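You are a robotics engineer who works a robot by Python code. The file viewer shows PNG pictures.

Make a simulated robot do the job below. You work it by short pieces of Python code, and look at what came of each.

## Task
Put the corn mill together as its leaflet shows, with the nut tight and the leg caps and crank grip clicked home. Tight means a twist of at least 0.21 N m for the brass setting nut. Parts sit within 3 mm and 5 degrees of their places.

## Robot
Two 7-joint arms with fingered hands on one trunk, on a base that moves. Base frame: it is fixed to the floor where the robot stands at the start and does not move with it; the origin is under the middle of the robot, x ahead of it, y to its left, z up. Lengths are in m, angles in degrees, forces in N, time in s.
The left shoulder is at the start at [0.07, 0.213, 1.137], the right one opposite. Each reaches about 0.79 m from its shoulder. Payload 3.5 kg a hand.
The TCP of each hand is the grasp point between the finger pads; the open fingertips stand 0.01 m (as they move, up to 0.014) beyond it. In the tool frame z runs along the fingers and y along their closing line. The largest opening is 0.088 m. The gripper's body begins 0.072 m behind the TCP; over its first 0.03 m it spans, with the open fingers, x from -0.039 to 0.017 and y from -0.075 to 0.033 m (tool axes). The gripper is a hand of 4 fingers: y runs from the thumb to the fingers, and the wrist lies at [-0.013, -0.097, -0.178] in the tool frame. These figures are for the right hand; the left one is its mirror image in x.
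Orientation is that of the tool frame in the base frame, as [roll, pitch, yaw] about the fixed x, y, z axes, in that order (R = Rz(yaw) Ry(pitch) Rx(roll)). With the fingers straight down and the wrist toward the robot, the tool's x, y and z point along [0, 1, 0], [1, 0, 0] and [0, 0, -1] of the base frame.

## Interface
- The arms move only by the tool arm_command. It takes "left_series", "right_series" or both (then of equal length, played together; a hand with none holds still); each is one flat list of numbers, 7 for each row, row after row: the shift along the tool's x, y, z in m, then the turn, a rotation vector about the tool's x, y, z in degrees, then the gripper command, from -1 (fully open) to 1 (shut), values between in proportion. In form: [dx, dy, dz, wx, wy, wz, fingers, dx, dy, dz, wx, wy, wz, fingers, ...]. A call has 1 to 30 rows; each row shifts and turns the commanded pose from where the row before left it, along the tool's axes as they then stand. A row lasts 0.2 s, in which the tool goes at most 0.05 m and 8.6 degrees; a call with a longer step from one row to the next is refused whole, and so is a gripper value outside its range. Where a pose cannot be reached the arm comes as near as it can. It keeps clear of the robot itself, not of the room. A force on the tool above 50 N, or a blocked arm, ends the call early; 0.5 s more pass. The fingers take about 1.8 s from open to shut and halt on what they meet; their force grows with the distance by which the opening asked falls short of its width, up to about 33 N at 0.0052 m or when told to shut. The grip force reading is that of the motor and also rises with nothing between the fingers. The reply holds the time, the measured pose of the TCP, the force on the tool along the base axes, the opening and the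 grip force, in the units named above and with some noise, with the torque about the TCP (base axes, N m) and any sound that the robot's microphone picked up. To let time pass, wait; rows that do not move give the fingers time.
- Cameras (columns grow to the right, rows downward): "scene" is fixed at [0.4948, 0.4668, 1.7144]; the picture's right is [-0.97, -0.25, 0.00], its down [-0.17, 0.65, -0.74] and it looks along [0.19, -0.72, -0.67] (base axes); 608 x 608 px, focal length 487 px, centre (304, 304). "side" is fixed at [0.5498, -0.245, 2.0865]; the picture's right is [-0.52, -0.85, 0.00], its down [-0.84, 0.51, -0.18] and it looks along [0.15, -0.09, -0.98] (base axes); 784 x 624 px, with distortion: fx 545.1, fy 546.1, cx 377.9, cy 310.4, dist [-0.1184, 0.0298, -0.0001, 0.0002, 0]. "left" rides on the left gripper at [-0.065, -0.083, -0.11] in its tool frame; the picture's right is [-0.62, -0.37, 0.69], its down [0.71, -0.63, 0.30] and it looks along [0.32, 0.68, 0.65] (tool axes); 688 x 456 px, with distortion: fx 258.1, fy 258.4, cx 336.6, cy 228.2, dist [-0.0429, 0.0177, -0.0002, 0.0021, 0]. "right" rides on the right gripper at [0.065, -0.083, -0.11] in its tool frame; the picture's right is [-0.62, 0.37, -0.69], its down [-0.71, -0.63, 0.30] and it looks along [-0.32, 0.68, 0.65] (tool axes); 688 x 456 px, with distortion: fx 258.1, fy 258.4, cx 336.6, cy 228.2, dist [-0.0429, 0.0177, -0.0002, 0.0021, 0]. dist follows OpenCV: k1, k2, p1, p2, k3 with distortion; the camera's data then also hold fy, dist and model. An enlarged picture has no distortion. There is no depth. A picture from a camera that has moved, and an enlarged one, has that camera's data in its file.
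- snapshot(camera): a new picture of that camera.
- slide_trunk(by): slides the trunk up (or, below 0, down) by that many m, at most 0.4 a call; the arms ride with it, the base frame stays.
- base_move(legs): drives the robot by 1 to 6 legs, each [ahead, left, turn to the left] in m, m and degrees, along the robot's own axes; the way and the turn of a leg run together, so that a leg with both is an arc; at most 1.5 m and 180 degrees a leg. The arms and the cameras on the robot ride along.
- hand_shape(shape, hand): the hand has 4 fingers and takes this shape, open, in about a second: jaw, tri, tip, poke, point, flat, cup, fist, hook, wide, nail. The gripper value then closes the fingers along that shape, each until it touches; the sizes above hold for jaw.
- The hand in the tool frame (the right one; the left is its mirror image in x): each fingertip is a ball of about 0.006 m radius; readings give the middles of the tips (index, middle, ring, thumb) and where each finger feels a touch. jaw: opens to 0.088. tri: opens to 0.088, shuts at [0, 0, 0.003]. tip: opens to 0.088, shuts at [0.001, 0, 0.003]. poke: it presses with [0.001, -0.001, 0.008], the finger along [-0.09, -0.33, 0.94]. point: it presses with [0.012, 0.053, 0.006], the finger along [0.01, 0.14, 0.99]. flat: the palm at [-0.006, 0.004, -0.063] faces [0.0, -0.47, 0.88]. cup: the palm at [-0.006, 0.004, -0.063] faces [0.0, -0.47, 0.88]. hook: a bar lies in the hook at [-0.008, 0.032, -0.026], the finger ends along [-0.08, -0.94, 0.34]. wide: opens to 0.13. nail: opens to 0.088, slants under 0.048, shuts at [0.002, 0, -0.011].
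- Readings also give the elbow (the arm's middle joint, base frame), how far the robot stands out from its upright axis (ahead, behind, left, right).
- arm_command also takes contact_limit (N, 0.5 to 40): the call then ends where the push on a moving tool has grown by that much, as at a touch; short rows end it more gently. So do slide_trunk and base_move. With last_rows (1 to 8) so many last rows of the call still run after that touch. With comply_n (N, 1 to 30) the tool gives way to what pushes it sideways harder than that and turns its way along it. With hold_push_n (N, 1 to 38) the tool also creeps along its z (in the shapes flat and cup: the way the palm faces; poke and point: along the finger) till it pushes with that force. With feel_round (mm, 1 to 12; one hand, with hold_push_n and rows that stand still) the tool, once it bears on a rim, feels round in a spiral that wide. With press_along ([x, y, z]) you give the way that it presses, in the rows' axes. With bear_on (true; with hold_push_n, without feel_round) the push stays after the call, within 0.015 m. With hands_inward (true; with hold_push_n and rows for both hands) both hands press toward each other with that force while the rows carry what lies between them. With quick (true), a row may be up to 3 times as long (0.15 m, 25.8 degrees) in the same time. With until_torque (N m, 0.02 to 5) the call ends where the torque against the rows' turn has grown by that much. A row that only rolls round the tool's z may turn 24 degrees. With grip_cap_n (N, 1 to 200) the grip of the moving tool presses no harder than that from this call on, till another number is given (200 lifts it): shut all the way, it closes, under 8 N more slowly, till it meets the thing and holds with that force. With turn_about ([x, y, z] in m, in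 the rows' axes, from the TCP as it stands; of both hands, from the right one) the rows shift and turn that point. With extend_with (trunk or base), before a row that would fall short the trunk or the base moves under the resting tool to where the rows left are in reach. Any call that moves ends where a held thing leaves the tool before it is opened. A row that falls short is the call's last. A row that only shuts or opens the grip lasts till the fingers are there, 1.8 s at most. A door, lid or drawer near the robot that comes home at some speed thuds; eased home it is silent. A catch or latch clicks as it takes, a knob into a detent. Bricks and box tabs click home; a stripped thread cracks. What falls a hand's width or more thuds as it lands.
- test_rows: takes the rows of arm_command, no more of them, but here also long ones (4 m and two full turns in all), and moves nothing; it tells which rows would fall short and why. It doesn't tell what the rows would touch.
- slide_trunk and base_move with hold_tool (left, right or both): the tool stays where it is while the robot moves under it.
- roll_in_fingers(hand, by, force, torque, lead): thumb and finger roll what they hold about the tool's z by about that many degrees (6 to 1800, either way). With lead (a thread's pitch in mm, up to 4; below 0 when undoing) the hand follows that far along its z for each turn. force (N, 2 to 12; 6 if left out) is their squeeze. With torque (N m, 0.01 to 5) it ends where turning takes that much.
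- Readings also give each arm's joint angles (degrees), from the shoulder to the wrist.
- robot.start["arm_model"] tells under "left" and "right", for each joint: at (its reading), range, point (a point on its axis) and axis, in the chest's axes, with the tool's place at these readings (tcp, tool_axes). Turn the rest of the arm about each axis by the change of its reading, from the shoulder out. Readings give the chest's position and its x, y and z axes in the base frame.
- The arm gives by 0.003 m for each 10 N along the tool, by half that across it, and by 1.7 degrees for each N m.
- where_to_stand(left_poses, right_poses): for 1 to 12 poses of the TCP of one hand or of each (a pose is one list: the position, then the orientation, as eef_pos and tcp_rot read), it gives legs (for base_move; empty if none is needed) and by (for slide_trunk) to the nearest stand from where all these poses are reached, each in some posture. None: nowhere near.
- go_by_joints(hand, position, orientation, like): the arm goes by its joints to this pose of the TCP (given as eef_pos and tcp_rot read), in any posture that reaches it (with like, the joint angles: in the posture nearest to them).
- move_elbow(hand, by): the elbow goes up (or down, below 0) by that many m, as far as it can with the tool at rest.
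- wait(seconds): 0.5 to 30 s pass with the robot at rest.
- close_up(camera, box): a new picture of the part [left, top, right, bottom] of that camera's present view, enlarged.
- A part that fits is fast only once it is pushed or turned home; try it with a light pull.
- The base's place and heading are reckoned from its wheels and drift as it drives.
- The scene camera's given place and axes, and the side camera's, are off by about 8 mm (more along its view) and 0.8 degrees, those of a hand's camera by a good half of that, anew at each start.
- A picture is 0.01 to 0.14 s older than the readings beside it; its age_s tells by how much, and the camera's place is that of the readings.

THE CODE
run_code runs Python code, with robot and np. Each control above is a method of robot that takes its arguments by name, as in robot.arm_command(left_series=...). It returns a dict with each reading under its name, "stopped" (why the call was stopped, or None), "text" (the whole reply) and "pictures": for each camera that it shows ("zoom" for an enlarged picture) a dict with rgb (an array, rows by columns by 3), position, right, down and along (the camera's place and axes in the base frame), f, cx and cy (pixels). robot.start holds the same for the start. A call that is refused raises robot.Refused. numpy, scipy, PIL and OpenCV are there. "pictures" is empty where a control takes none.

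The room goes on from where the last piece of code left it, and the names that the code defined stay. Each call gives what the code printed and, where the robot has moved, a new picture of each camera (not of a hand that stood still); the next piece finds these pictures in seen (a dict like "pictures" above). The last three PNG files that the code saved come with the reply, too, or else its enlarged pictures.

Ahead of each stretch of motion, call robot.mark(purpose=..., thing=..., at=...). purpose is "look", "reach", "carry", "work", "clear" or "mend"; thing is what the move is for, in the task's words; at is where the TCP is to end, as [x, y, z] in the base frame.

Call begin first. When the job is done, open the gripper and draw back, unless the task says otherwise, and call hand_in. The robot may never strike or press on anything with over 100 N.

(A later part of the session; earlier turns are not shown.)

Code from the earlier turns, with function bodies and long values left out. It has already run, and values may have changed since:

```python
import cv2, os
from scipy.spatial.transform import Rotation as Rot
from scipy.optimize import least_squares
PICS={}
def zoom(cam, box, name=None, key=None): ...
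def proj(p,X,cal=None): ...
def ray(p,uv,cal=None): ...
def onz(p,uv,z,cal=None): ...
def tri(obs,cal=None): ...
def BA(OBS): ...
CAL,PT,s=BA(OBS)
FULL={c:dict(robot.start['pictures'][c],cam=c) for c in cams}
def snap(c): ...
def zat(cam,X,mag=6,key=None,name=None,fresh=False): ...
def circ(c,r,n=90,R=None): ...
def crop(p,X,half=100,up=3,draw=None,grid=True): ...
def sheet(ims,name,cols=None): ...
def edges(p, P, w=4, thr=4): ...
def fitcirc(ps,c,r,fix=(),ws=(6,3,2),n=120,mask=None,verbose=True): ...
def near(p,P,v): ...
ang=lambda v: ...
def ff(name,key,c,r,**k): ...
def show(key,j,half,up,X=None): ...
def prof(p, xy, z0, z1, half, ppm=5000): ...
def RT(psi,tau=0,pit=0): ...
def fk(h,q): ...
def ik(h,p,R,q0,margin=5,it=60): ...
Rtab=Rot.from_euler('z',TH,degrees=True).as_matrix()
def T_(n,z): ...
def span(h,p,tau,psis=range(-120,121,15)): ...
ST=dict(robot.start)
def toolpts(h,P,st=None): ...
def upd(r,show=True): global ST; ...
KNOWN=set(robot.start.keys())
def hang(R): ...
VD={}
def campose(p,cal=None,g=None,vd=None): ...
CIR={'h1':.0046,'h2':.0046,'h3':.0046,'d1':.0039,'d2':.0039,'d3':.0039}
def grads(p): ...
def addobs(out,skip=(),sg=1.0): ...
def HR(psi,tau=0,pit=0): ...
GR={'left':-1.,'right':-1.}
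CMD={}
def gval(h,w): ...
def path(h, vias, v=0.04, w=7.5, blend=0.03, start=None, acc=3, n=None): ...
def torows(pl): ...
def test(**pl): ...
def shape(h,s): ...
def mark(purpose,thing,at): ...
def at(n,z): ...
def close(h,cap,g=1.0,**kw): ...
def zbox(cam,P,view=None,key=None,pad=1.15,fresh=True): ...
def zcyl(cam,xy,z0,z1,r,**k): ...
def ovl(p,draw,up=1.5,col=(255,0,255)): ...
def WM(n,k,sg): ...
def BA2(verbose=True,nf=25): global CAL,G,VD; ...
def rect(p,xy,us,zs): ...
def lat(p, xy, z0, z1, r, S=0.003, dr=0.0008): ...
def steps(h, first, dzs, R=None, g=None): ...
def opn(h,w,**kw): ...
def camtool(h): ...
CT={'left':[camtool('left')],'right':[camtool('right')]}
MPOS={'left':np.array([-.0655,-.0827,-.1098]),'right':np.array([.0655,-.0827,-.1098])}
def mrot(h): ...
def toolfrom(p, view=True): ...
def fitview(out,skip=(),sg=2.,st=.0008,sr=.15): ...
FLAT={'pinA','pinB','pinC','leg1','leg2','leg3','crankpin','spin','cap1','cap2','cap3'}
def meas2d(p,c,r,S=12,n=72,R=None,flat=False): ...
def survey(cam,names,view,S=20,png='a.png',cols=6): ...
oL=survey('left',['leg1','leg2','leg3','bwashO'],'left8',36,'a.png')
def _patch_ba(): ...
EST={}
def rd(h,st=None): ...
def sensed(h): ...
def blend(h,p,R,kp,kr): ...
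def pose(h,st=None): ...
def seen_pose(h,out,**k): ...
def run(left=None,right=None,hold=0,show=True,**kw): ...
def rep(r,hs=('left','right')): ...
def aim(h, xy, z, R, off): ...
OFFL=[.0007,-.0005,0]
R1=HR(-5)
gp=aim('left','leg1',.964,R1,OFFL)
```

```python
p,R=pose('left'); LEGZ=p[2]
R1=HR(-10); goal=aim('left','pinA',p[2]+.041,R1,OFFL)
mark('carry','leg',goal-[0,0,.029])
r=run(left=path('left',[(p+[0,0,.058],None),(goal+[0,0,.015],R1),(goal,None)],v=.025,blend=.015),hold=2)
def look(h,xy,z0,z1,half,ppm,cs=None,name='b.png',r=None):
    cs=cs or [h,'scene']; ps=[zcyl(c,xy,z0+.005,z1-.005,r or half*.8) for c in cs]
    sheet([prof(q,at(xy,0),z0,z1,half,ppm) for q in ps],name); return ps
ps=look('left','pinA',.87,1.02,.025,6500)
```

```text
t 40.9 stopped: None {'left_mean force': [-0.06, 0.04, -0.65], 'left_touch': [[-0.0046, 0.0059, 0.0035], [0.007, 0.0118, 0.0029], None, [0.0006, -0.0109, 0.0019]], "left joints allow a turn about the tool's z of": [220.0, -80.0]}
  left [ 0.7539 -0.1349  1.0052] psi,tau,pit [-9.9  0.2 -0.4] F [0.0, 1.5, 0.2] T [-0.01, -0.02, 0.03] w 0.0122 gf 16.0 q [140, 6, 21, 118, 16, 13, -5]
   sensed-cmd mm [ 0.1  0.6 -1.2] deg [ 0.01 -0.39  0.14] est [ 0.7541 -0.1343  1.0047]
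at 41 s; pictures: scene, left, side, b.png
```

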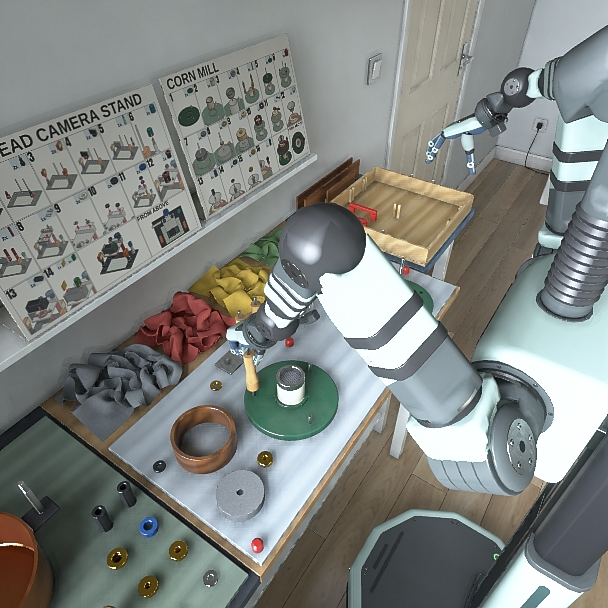

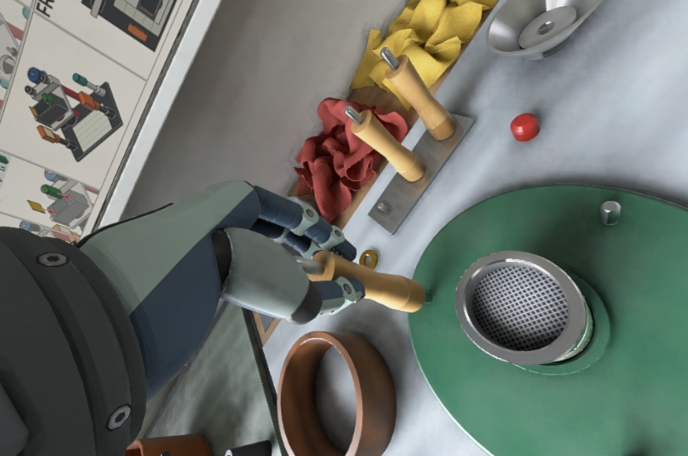

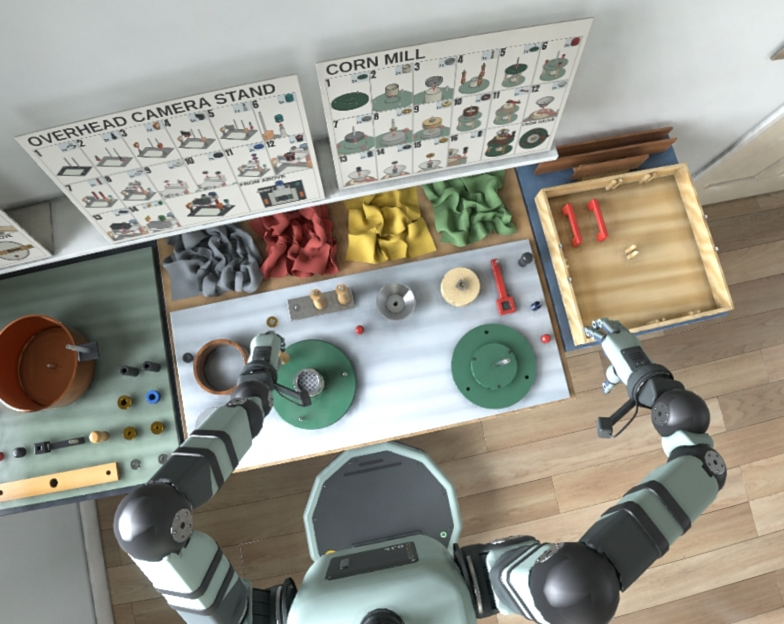

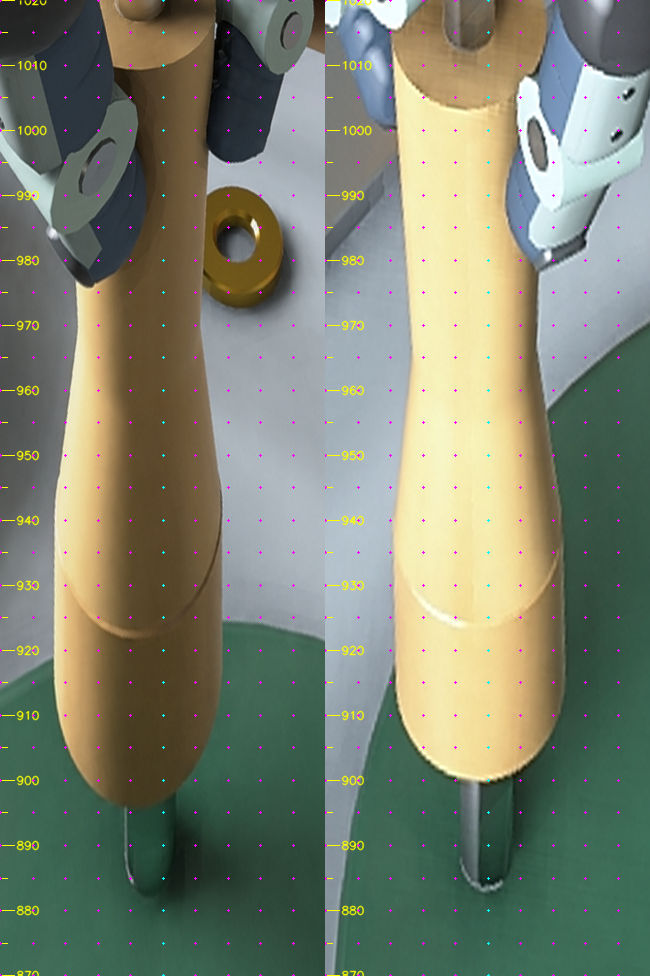

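```python
def sdir(p,xy):
    o,_=campose(p); d=np.array(xy[:2])-o[:2]; d/=np.linalg.norm(d); return np.array([d[1],-d[0]])
def solve2(ps,xy,offs):
    A=np.array([sdir(p,xy) for p in ps]); d=np.linalg.lstsq(A,np.array(offs,float),rcond=None)[0]; print('offset mm',d.round(2)); return np.r_[d/1000,0]
print([(np.round(lat(q,PT['pinA'],.915,.935,.013,S=.006)[1:],4),np.round(lat(q,PT['pinA'],.888,.896,.004,S=.004,dr=.0003)[1:],4)) for q in ps])
d=solve2(ps,PT['pinA'],[-1.9,-1.1])
p,R=pose('left')
r=run(left=steps('left',p-d-[0,0,.002],[.002,.002,.002,.002,.003,.004,.004,.003,.002,.002,.0015,.0015,.0015]),contact_limit=4)
print('down',LEGZ+.012-pose('left')[0][2])
```

```text
[(array([-0.0038,  0.0128]), array([-0.0018,  0.0038])), (array([-0.0013,  0.013 ]), array([0.0026, 0.0041]))]
offset mm [0.35 1.95]
t 44.5 stopped: stopped in row 14 (left hand): the force on the tool changed by as much as was asked; the commanded pose now lies on the row's line, as far along as the tool got {'left_touch': [[-0.0034, 0.0046, 0.0024], [0.0063, 0.0115, 0.0031], None, [0.0019, -0.0106, 0.0016]], "left joints allow a turn about the tool's z of": [220.0, -100.0]}
  left [ 0.7539 -0.1366  0.9761] psi,tau,pit [-9.9  0.1 -0.4] F [-0.2, -0.2, 0.1] T [0.0, 0.02, 0.01] w 0.0113 gf 16.1 q [135, 5, 20, 117, 16, 17, -5]
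   sensed-cmd mm [-0.5 -0.6  2.9] deg [-0.08 -0.19  0.06] est [ 0.7535 -0.1366  0.9751]
down 0.0012910331714441892
at 44 s; pictures: scene, left, side
```

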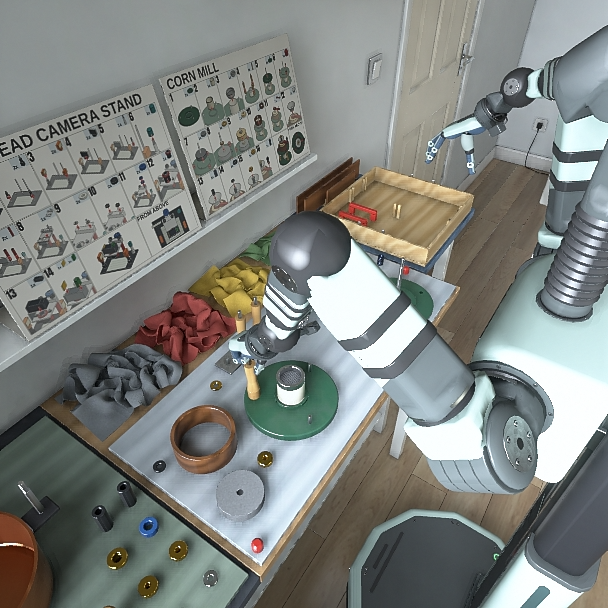

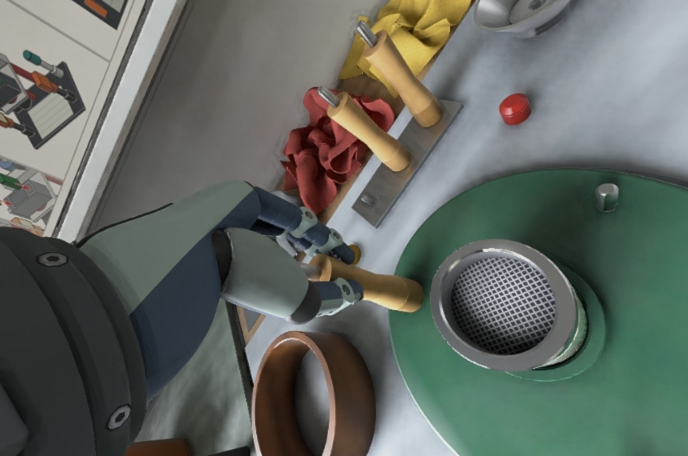

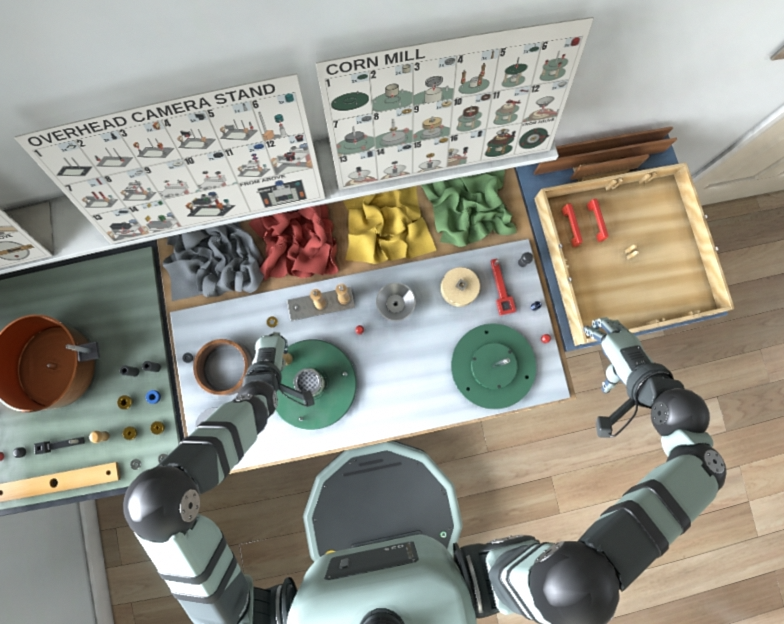

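```python
p,R=pose('left')
mark('clear','leg',p+[0,0,.06])
opn('left',.040)
R1=HR(-15); gp=aim('left','leg2',.964,R1,OFFL)
mark('reach','leg',gp)
r=run(left=path('left',[(p+[0,0,.068],None),(at(gp,1.04),R1),(at(gp,1.0),None)],blend=.02,v=.035))
oL=survey('left',['leg2','leg3','cap2','bwashO'],'left9',36,'a.png')
seen_pose('left',oL)
```

```text
t 46.2 stopped: None {'left_mean force': [0.02, -0.33, 0.48], "left joints allow a turn about the tool's z of": [220.0, -100.0]}
  left [ 0.753  -0.1373  0.9748] psi,tau,pit [-9.9  0.1 -0.4] F [-0.5, -0.1, -0.4] T [0.02, 0.02, 0.02] w 0.0396 gf 0.0 q [135, 5, 20, 117, 16, 17, -5]
t 48.5 stopped: None {"left joints allow a turn about the tool's z of": [80.0, -40.0]}
  left [ 0.8243 -0.2635  0.9984] psi,tau,pit [-15.1   0.1  -0.1] F [0.3, 0.7, -0.2] T [0.03, 0.02, -0.01] w 0.0396 gf 0.2 q [125, -7, 24, 81, 16, -6, -8]
   sensed-cmd mm [-0.7 -0.9 -1.5] deg [ 0.08 -0.14 -0.1 ] est [ 0.8248 -0.2637  0.9992]
left9 [ 0.1  0.7 -1. ] [0.05 0.   0.01] res [-0.9  1.7  1.  -0.1  0.2 -0.3  0.4 -0.5]
  tool seen [ 0.8239 -0.2641  0.999 ] cam [ 0.8248 -0.2647  0.9986] read [ 0.8248 -0.2637  0.9992]
at 48 s; pictures: scene, left, side, a.png
```

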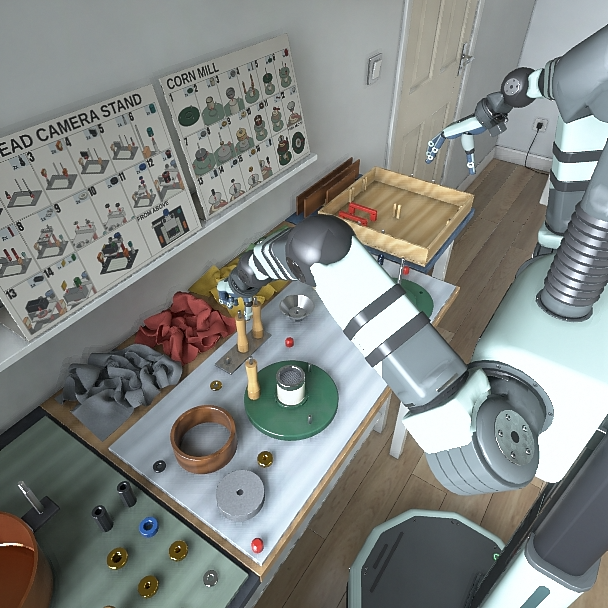

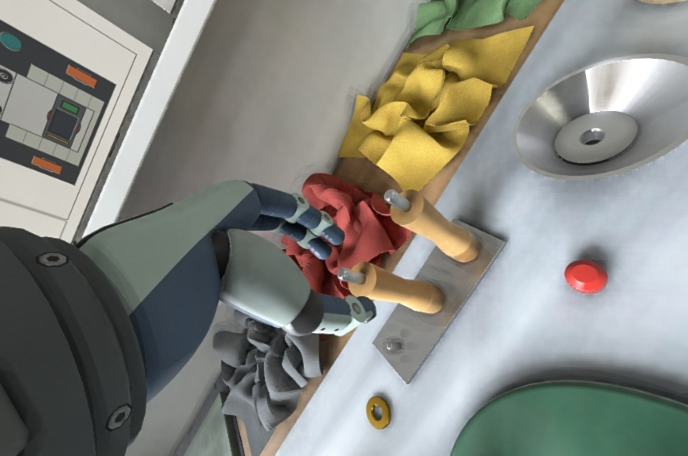

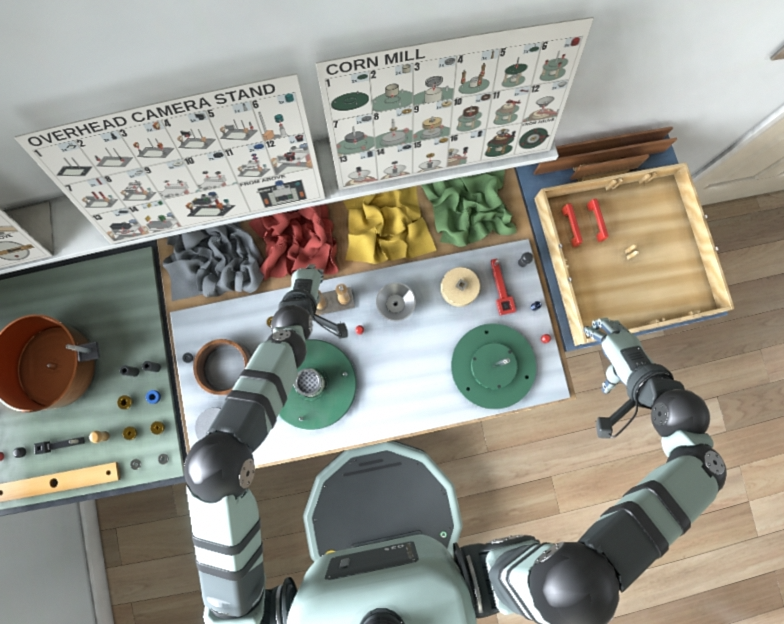

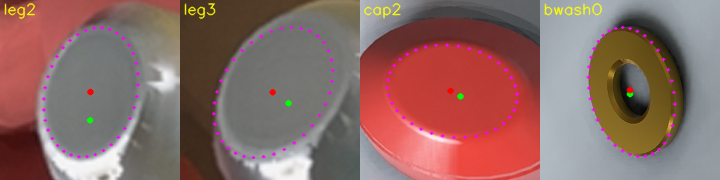

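```python
addobs(oL,sg=2)
OFFL=[0,-.0005,0]
gp=aim('left','leg2',.964,R1,OFFL)
r=run(left=path('left',[(gp,R1,gval('left',.032))],v=.02))
r=close('left',200,gval('left',.013))
```

```text
t 49.8 stopped: None {"left joints allow a turn about the tool's z of": [80.0, -40.0]}
  left [ 0.826  -0.2616  0.9659] psi,tau,pit [-15.1   0.1  -0.1] F [-0.9, -0.3, -0.1] T [-0.04, 0.01, 0.01] w 0.0308 gf 0.1 q [120, -8, 23, 79, 15, -3, -8]
   sensed-cmd mm [ 0.2 -0.8  1.1] deg [ 0.09 -0.14 -0.08] est [ 0.8257 -0.2629  0.9643]
t 51.1 stopped: None {'left_mean force': [0.23, 0.11, 0.15], 'left_touch': [[-0.0051, 0.0091, 0.0022], [0.0066, 0.011, 0.0018], None, [-0.0001, -0.0099, 0.0019]], "left joints allow a turn about the tool's z of": [80.0, -40.0]}
  left [ 0.8264 -0.2621  0.9658] psi,tau,pit [-15.1   0.1  -0.1] F [1.0, 1.1, -0.2] T [0.02, -0.01, -0.01] w 0.0157 gf 21.0 q [120, -8, 23, 79, 15, -3, -8]
   tips [[-0.0071, 0.0124, 0.0028], [0.0086, 0.0139, 0.0019], [0.0216, -0.0061, -0.0501], [0.0, -0.014, 0.002]]
at 51 s; pictures: scene, left, side
```

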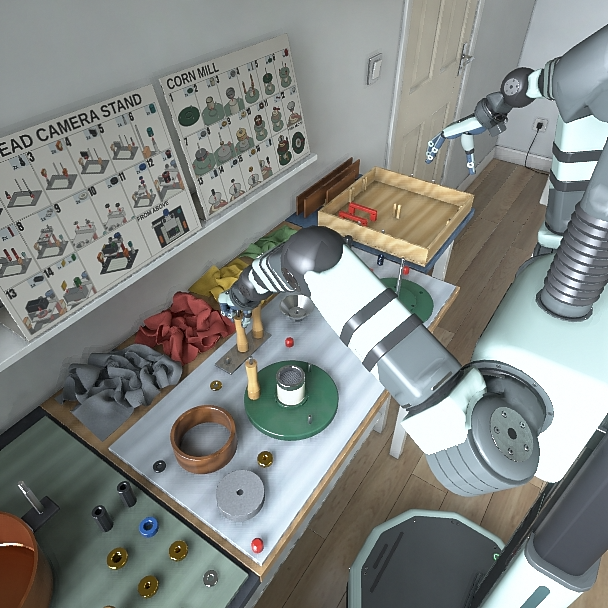

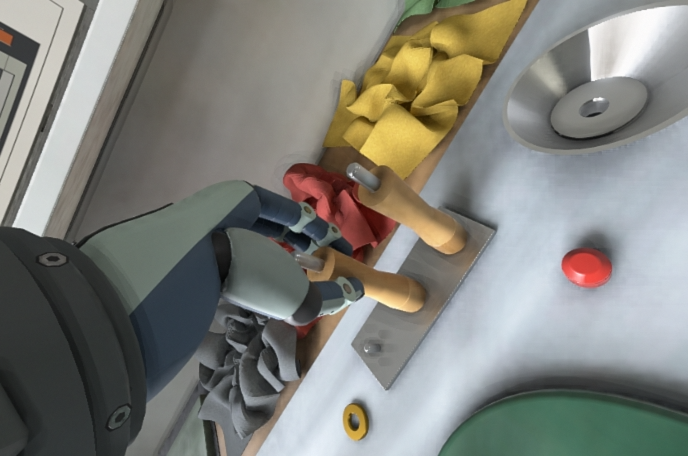

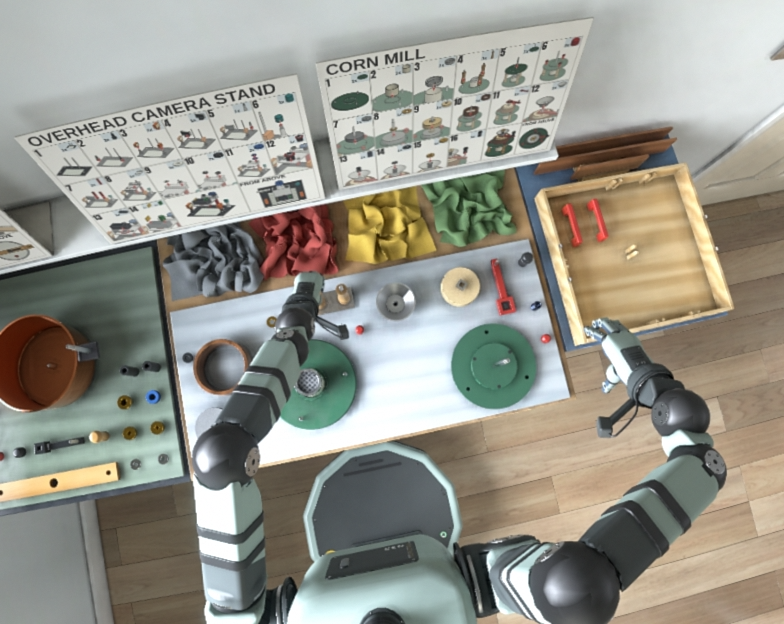

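```python
p,R=pose('left'); LEGZ=p[2]
R1=HR(-20); goal=aim('left','pinB',p[2]+.041,R1,OFFL)
mark('carry','leg',goal-[0,0,.029])
pl=path('left',[(p+[0,0,.085],None),([.71,-.195,1.075],HR(-20)),(at(goal,1.07),R1),(goal,None)],v=.032,blend=.025)
r=run(left=pl,hold=2); print(r['left_fingertips'])
ps=look('left','pinB',.87,1.02,.025,6500)
print([(np.round(lat(q,PT['pinB'],.915,.935,.013,S=.006)[1:],4),np.round(lat(q,PT['pinB'],.888,.896,.004,S=.004,dr=.0003)[1:],4)) for q in ps])
```

```text
t 54.2 stopped: None {'left_touch': [[-0.0054, 0.0078, 0.003], [0.0058, 0.011, 0.0034], None, [0.0003, -0.0109, 0.0016]], 'left hand out of reach, approached as far as the arm can': 'row 13 (row 13: joint 4 at its end (1 is at the shoulder); short by 0.031 m and 0.0 degrees)', "left joints allow a turn about the tool's z of": [180.0, -90.0]}
  left [ 0.63   -0.1041  1.0654] psi,tau,pit [-20.   -0.3   0.5] F [-0.7, 0.0, 0.0] T [0.01, 0.0, 0.0] w 0.0141 gf 14.6 q [160, 17, 32, 144, 24, 12, -4]
   sensed-cmd mm [ 6.4 -7.4 59.4] deg [0.11 0.56 0.03] est [ 0.6308 -0.1043  1.0647]
[[-0.0081, 0.0099, 0.0034], [0.0072, 0.014, 0.0031], [0.021, -0.0035, -0.0553], [0.0, -0.014, 0.002]]
[(array([-0.0018,  0.0125]), array([0.0003, 0.0037])), (array([0.0023, 0.0136]), array([-0.0002,  0.004 ]))]
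at 54 s; pictures: scene, left, side, b.png
```

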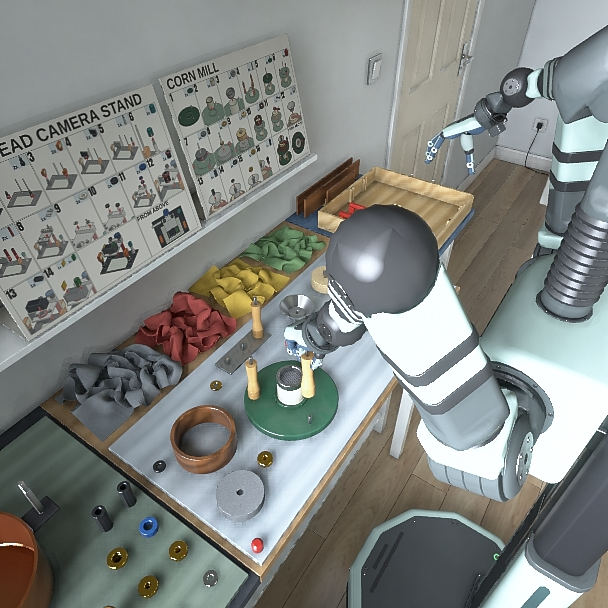

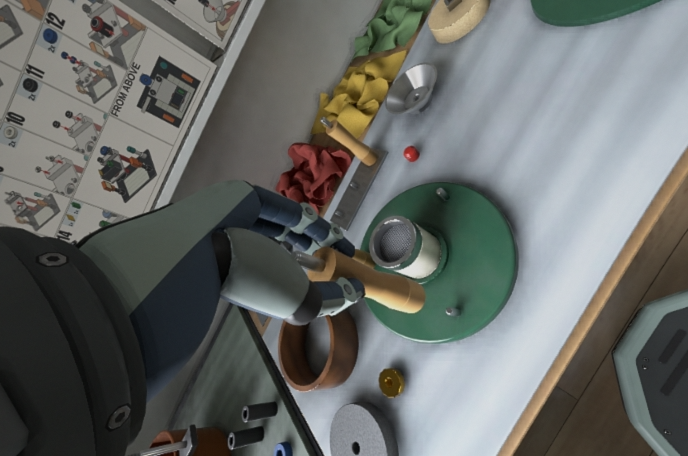

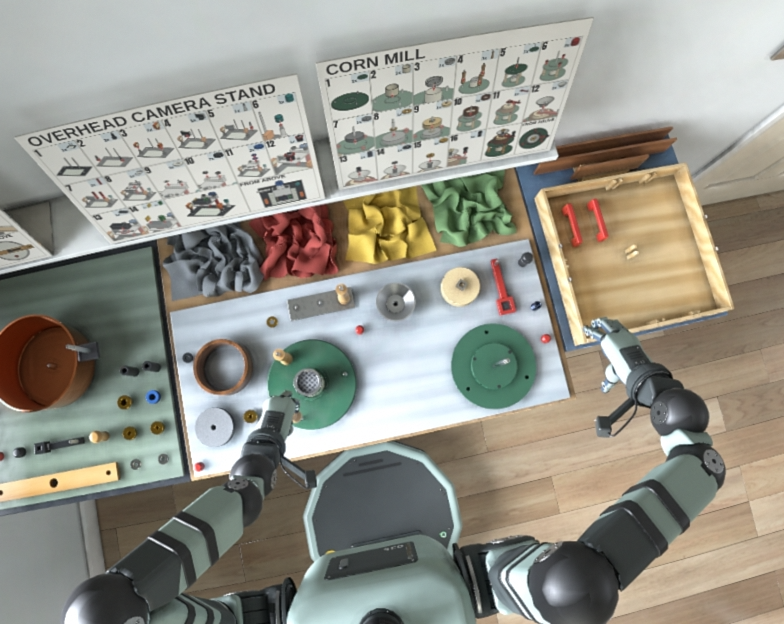

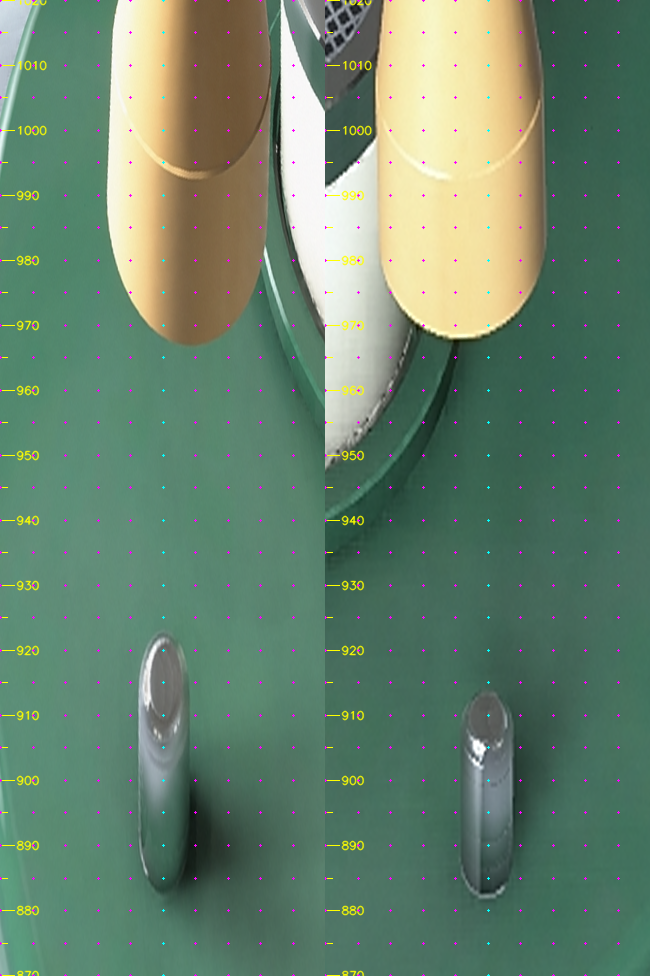

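```python
def test(**pl):
    n=max(len(v[0]) for v in pl.values()); a={}
    for h,v in pl.items(): a[h+'_series']=(torows(v)+[0,0,0,0,0,0,v[0][-1][2]]*(n-len(v[0])))[:210]
    t=robot.test_rows(**a)['text']; ok=t.startswith('every row is in reach')
    if not ok: print(n,'rows:',t)
    return ok
def go(left=None,right=None,**kw):
    pl={h:v for h,v in(('left',left),('right',right)) if v is not None}
    if not test(**pl): raise RuntimeError('out of reach')
    return run(left=left,right=right,**kw)
OFFLEG=[.002,-.0005,0]
R1=HR(-48); goal=aim('left','pinB',LEGZ+.041,R1,OFFLEG)
print(test(left=path('left',[(at(goal,1.045),R1),(goal,None),(goal-[0,0,.03],None)],v=.025,blend=.015)))
mark('carry','leg',goal-[0,0,.029])
r=go(left=path('left',[(at(goal,1.045),HR(-42)),(goal,R1)],v=.025,blend=.015),hold=2); print(r['left_fingertips'])
ps=look('left','pinB',.87,1.02,.025,6500)
print([(np.round(lat(q,PT['pinB'],.915,.935,.013,S=.006)[1:],4),np.round(lat(q,PT['pinB'],.888,.896,.004,S=.004,dr=.0003)[1:],4)) for q in ps])
```

```text
True
t 56.6 stopped: None {'left_mean force': [0.15, 0.0, -0.43], 'left_touch': [[-0.0049, 0.0082, 0.0038], [0.0056, 0.0109, 0.003], None, [-0.0003, -0.0113, 0.0022]], "left joints allow a turn about the tool's z of": [150.0, -10.0]}
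  left [ 0.6218 -0.0975  1.0061] psi,tau,pit [-47.9   0.3  -0.3] F [-0.2, -0.1, 0.2] T [-0.02, 0.02, 0.0] w 0.015 gf 12.6 q [142, 36, 28, 141, 15, 15, -53]
   sensed-cmd mm [-0.3  0.   0.7] deg [-0.1  -0.32  0.1 ] est [ 0.6222 -0.0977  1.0056]
[[-0.0086, 0.0107, 0.0032], [0.0072, 0.014, 0.0031], [0.021, -0.0035, -0.0553], [-0.0002, -0.0148, 0.002]]
[(array([-0.001 ,  0.0131]), array([-0.0001,  0.004 ])), (array([0.0002, 0.0122]), array([-0.0027,  0.0042]))]
at 57 s; pictures: scene, left, side, b.png
```

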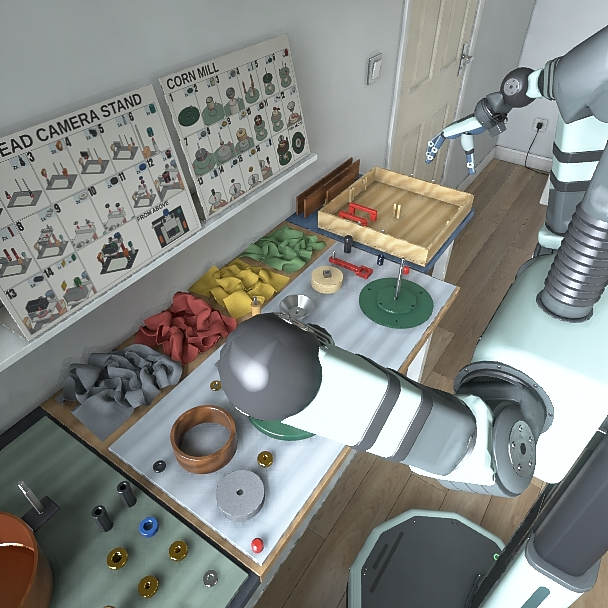

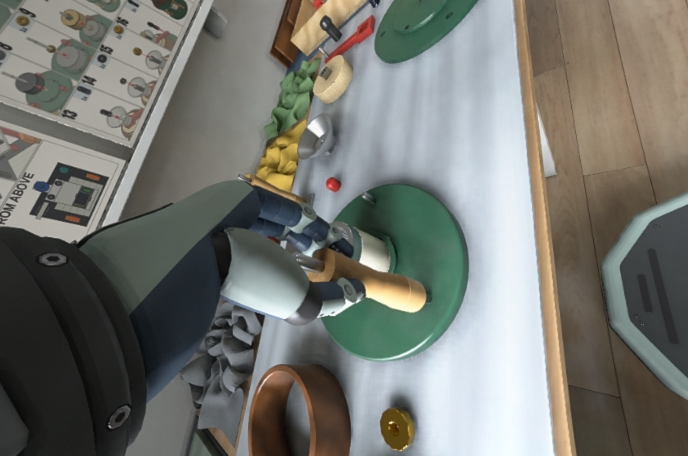

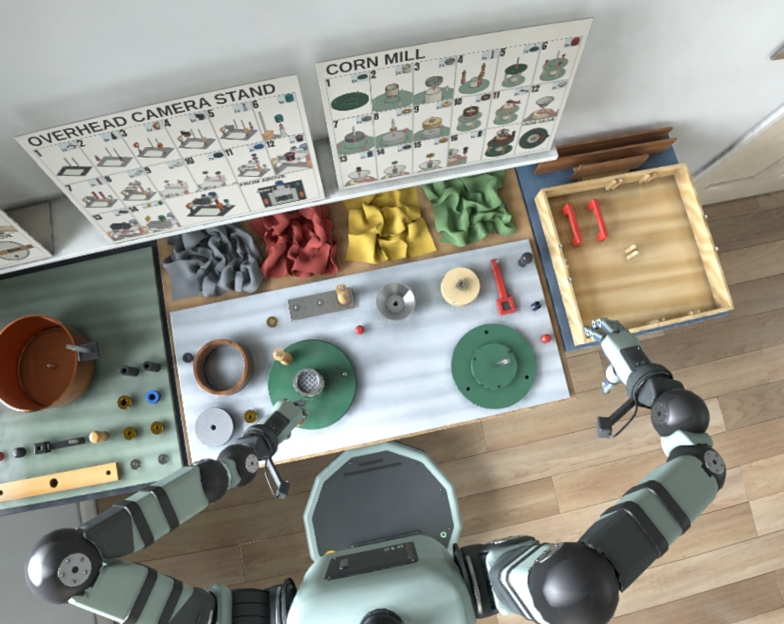

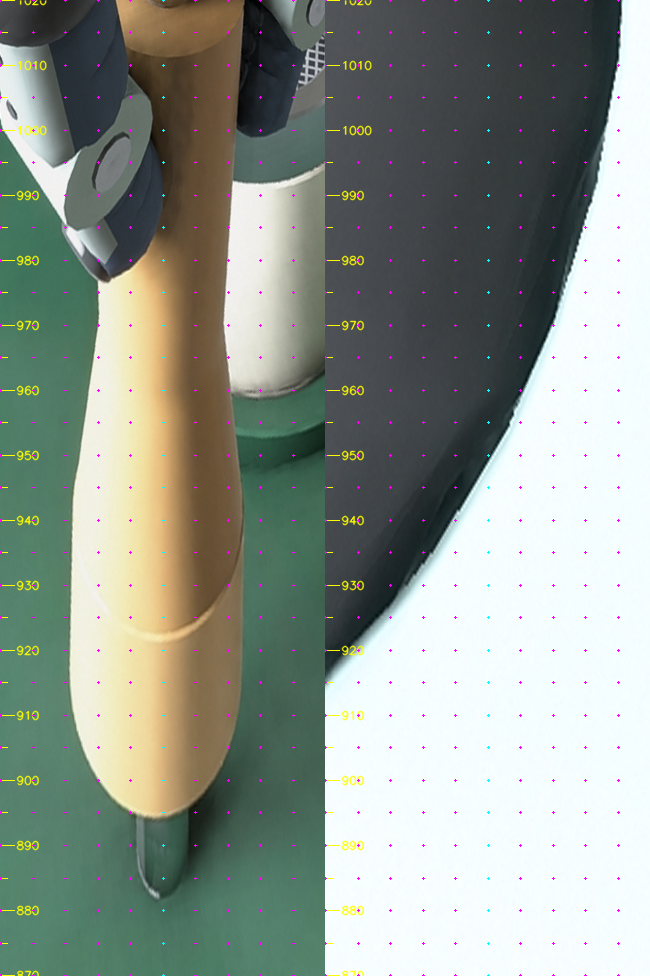

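```python
q=zcyl('side','pinB',.89,.95,.02)
sheet([crop(q,at('pinB',.92),50,7,[circ(at('pinB',.917),.013,40),circ(at('pinB',.940),.013,40)])],'a.png')
```

```text
at 57 s; pictures: a.png
```

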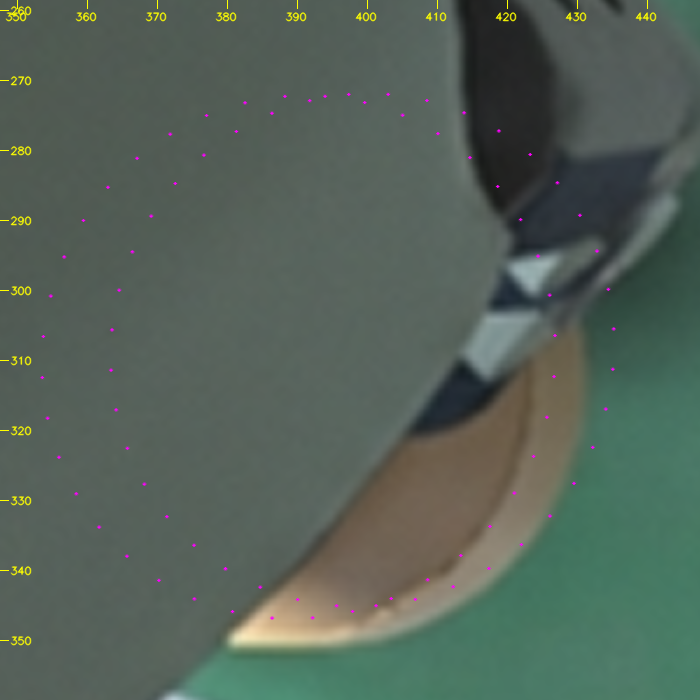

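```python
d=np.array([-.0003,.0015,0])
p,R=pose('left')
r=run(left=steps('left',p-d-[0,0,.002],[.002,.002,.002,.002,.003,.004,.004,.003,.002,.002,.0015,.0015,.0015]),contact_limit=4)
print('down',LEGZ+.012-pose('left')[0][2])
```

```text
t 60.1 stopped: None {'left_touch': [[-0.0048, 0.0079, 0.0028], [0.0057, 0.011, 0.0017], None, [-0.0002, -0.0111, 0.002]], "left joints allow a turn about the tool's z of": [150.0, -20.0]}
  left [ 0.6221 -0.0991  0.9739] psi,tau,pit [-47.9   0.3  -0.3] F [-0.7, -0.4, 0.6] T [-0.03, 0.0, -0.04] w 0.0153 gf 14.5 q [135, 35, 27, 140, 12, 20, -58]
   sensed-cmd mm [0.2 0.1 0.1] deg [-0.15 -0.27  0.08] est [ 0.6226 -0.0992  0.9731]
down 0.003249928883271247
at 60 s; pictures: scene, left, side
```

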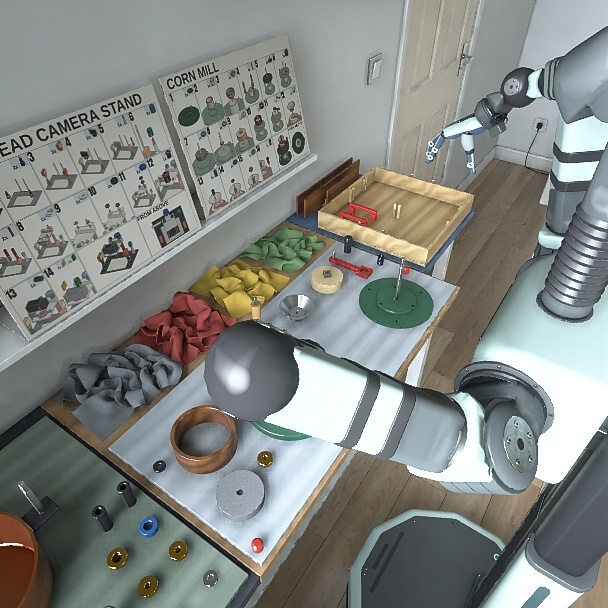

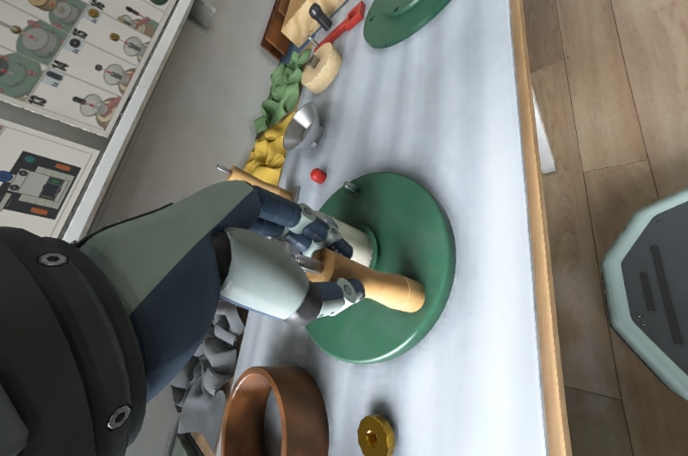

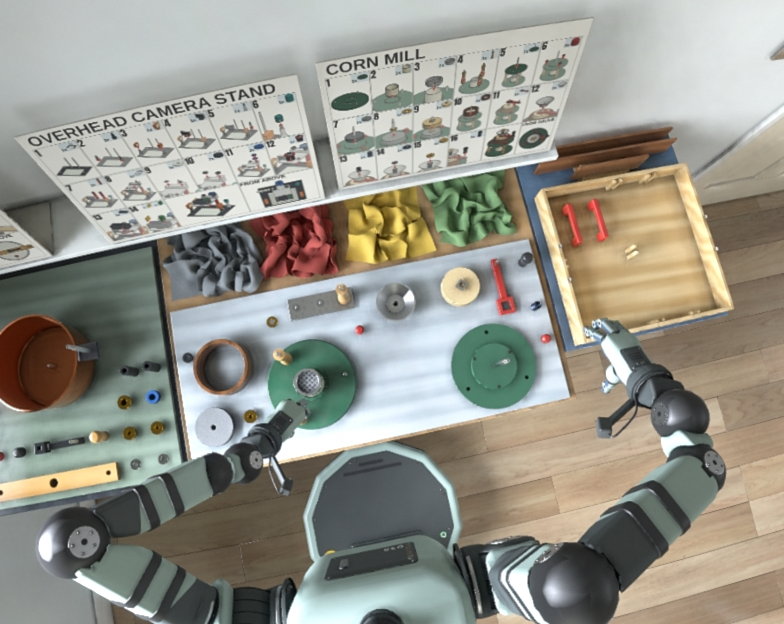

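```python
def TB(u,v,z): return Rtab@np.array([u,v,z])
p,R=pose('left')
mark('clear','leg',p+[0,0,.06])
opn('left',.040)
R3=HR(20); OFFR=[0,-.0005,0]
gp=aim('right','leg3',.964,R3,OFFR)
mark('reach','leg',gp)
shape('right','tri')
plL=path('left',[(p+[0,0,.065],HR(-52)),(TB(.635,.27,1.045),HR(-52)),(at('cap1',.965),HR(-45))],blend=.025,v=.035)
plR=path('right',[([.70,-.39,1.11],R3,gval('right',.05)),(at(gp,1.05),R3,gval('right',.04)),(at(gp,1.003),None)],blend=.04)
print(len(plL[0]),len(plR[0]),test(left=plL,right=plR))
```

```text
t 61.6 stopped: None {'left_mean force': [-0.06, -0.14, 0.41], "left joints allow a turn about the tool's z of": [150.0, -20.0]}
  left [ 0.6221 -0.0991  0.9736] psi,tau,pit [-47.9   0.3  -0.3] F [-0.9, -0.7, 0.4] T [0.01, -0.01, -0.01] w 0.0402 gf 0.0 q [135, 35, 27, 140, 12, 20, -58]
right tri 0.0862 [[0.0069, 0.0483, 0.002], [-0.0074, 0.0498, 0.0037], [-0.0217, -0.0064, -0.0414], [0.0007, -0.0499, 0.0015]] None
12 16 True
at 63 s; pictures: scene, left, side
```

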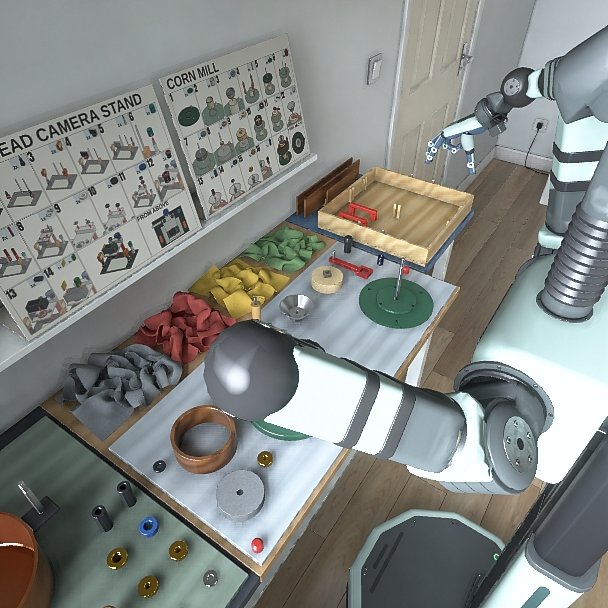

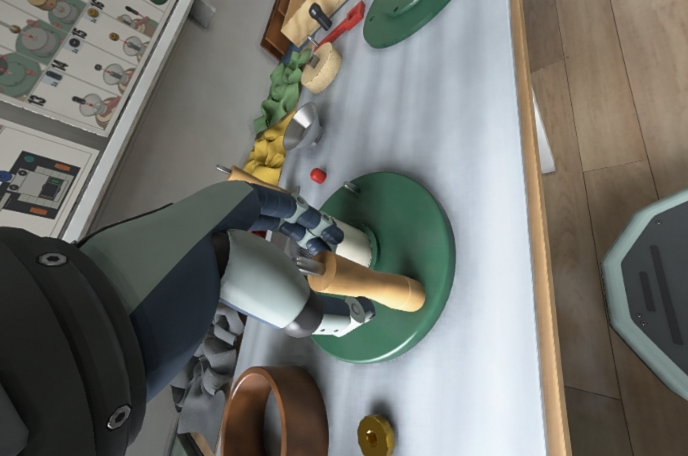

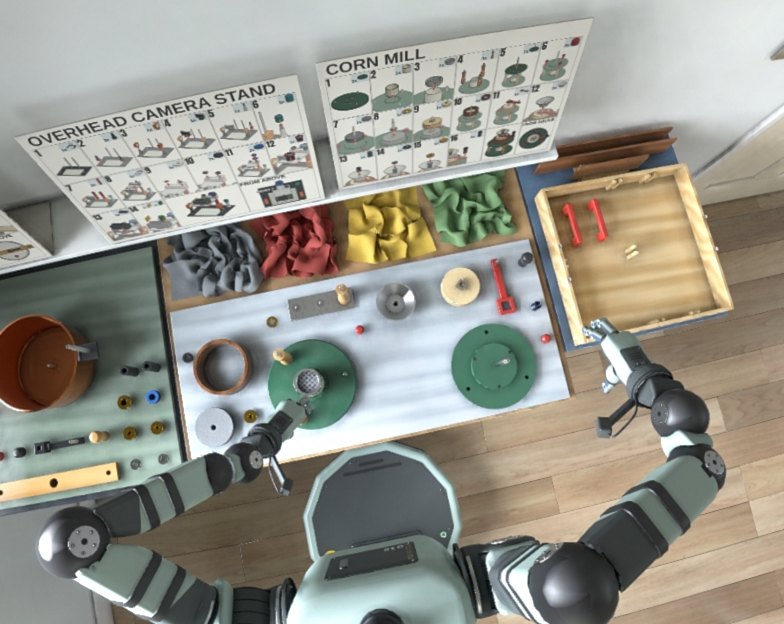

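```python
r=go(left=plL,right=plR)
CT['right'].append(camtool('right')); CT['left'].append(camtool('left'))
oR=survey('right',['leg3','cap2','hopperI','runnerT','pinC'],'right2',40,'a.png')
oL=survey('left',['cap1','pinC','stoneT','leg3','hoopO'],'left10',30,'b.png')
```

```text
t 67.1 stopped: None {"left joints allow a turn about the tool's z of": [60.0, -30.0], "right joints allow a turn about the tool's z of": [20.0, -70.0]}
  left [0.6531 0.1535 0.9661] psi,tau,pit [-45.    0.3  -0.3] F [-0.8, -0.2, 0.0] T [0.01, 0.03, -0.01] w 0.0402 gf 0.0 q [143, 117, 54, 129, 80, -7, -113]
  right [ 0.8061 -0.3144  1.0047] psi,tau,pit [20.3  0.1 -0.1] F [0.8, 1.2, 0.0] T [0.02, 0.02, 0.0] w 0.0399 gf 0.0 q [128, -12, 9, 82, -3, -8, -4]
   sensed-cmd mm [1.9 1.  0.6] deg [-0.14 -0.38  0.04] est [0.6521 0.1532 0.9654]
   sensed-cmd mm [-0.6 -0.1  1.1] deg [ 0.07 -0.02  0.33] est [ 0.8067 -0.3145  1.0036]
hopperI not in view
runnerT not in view
pinC not in view
at 67 s; pictures: scene, right, left, side, a.png, b.png
```

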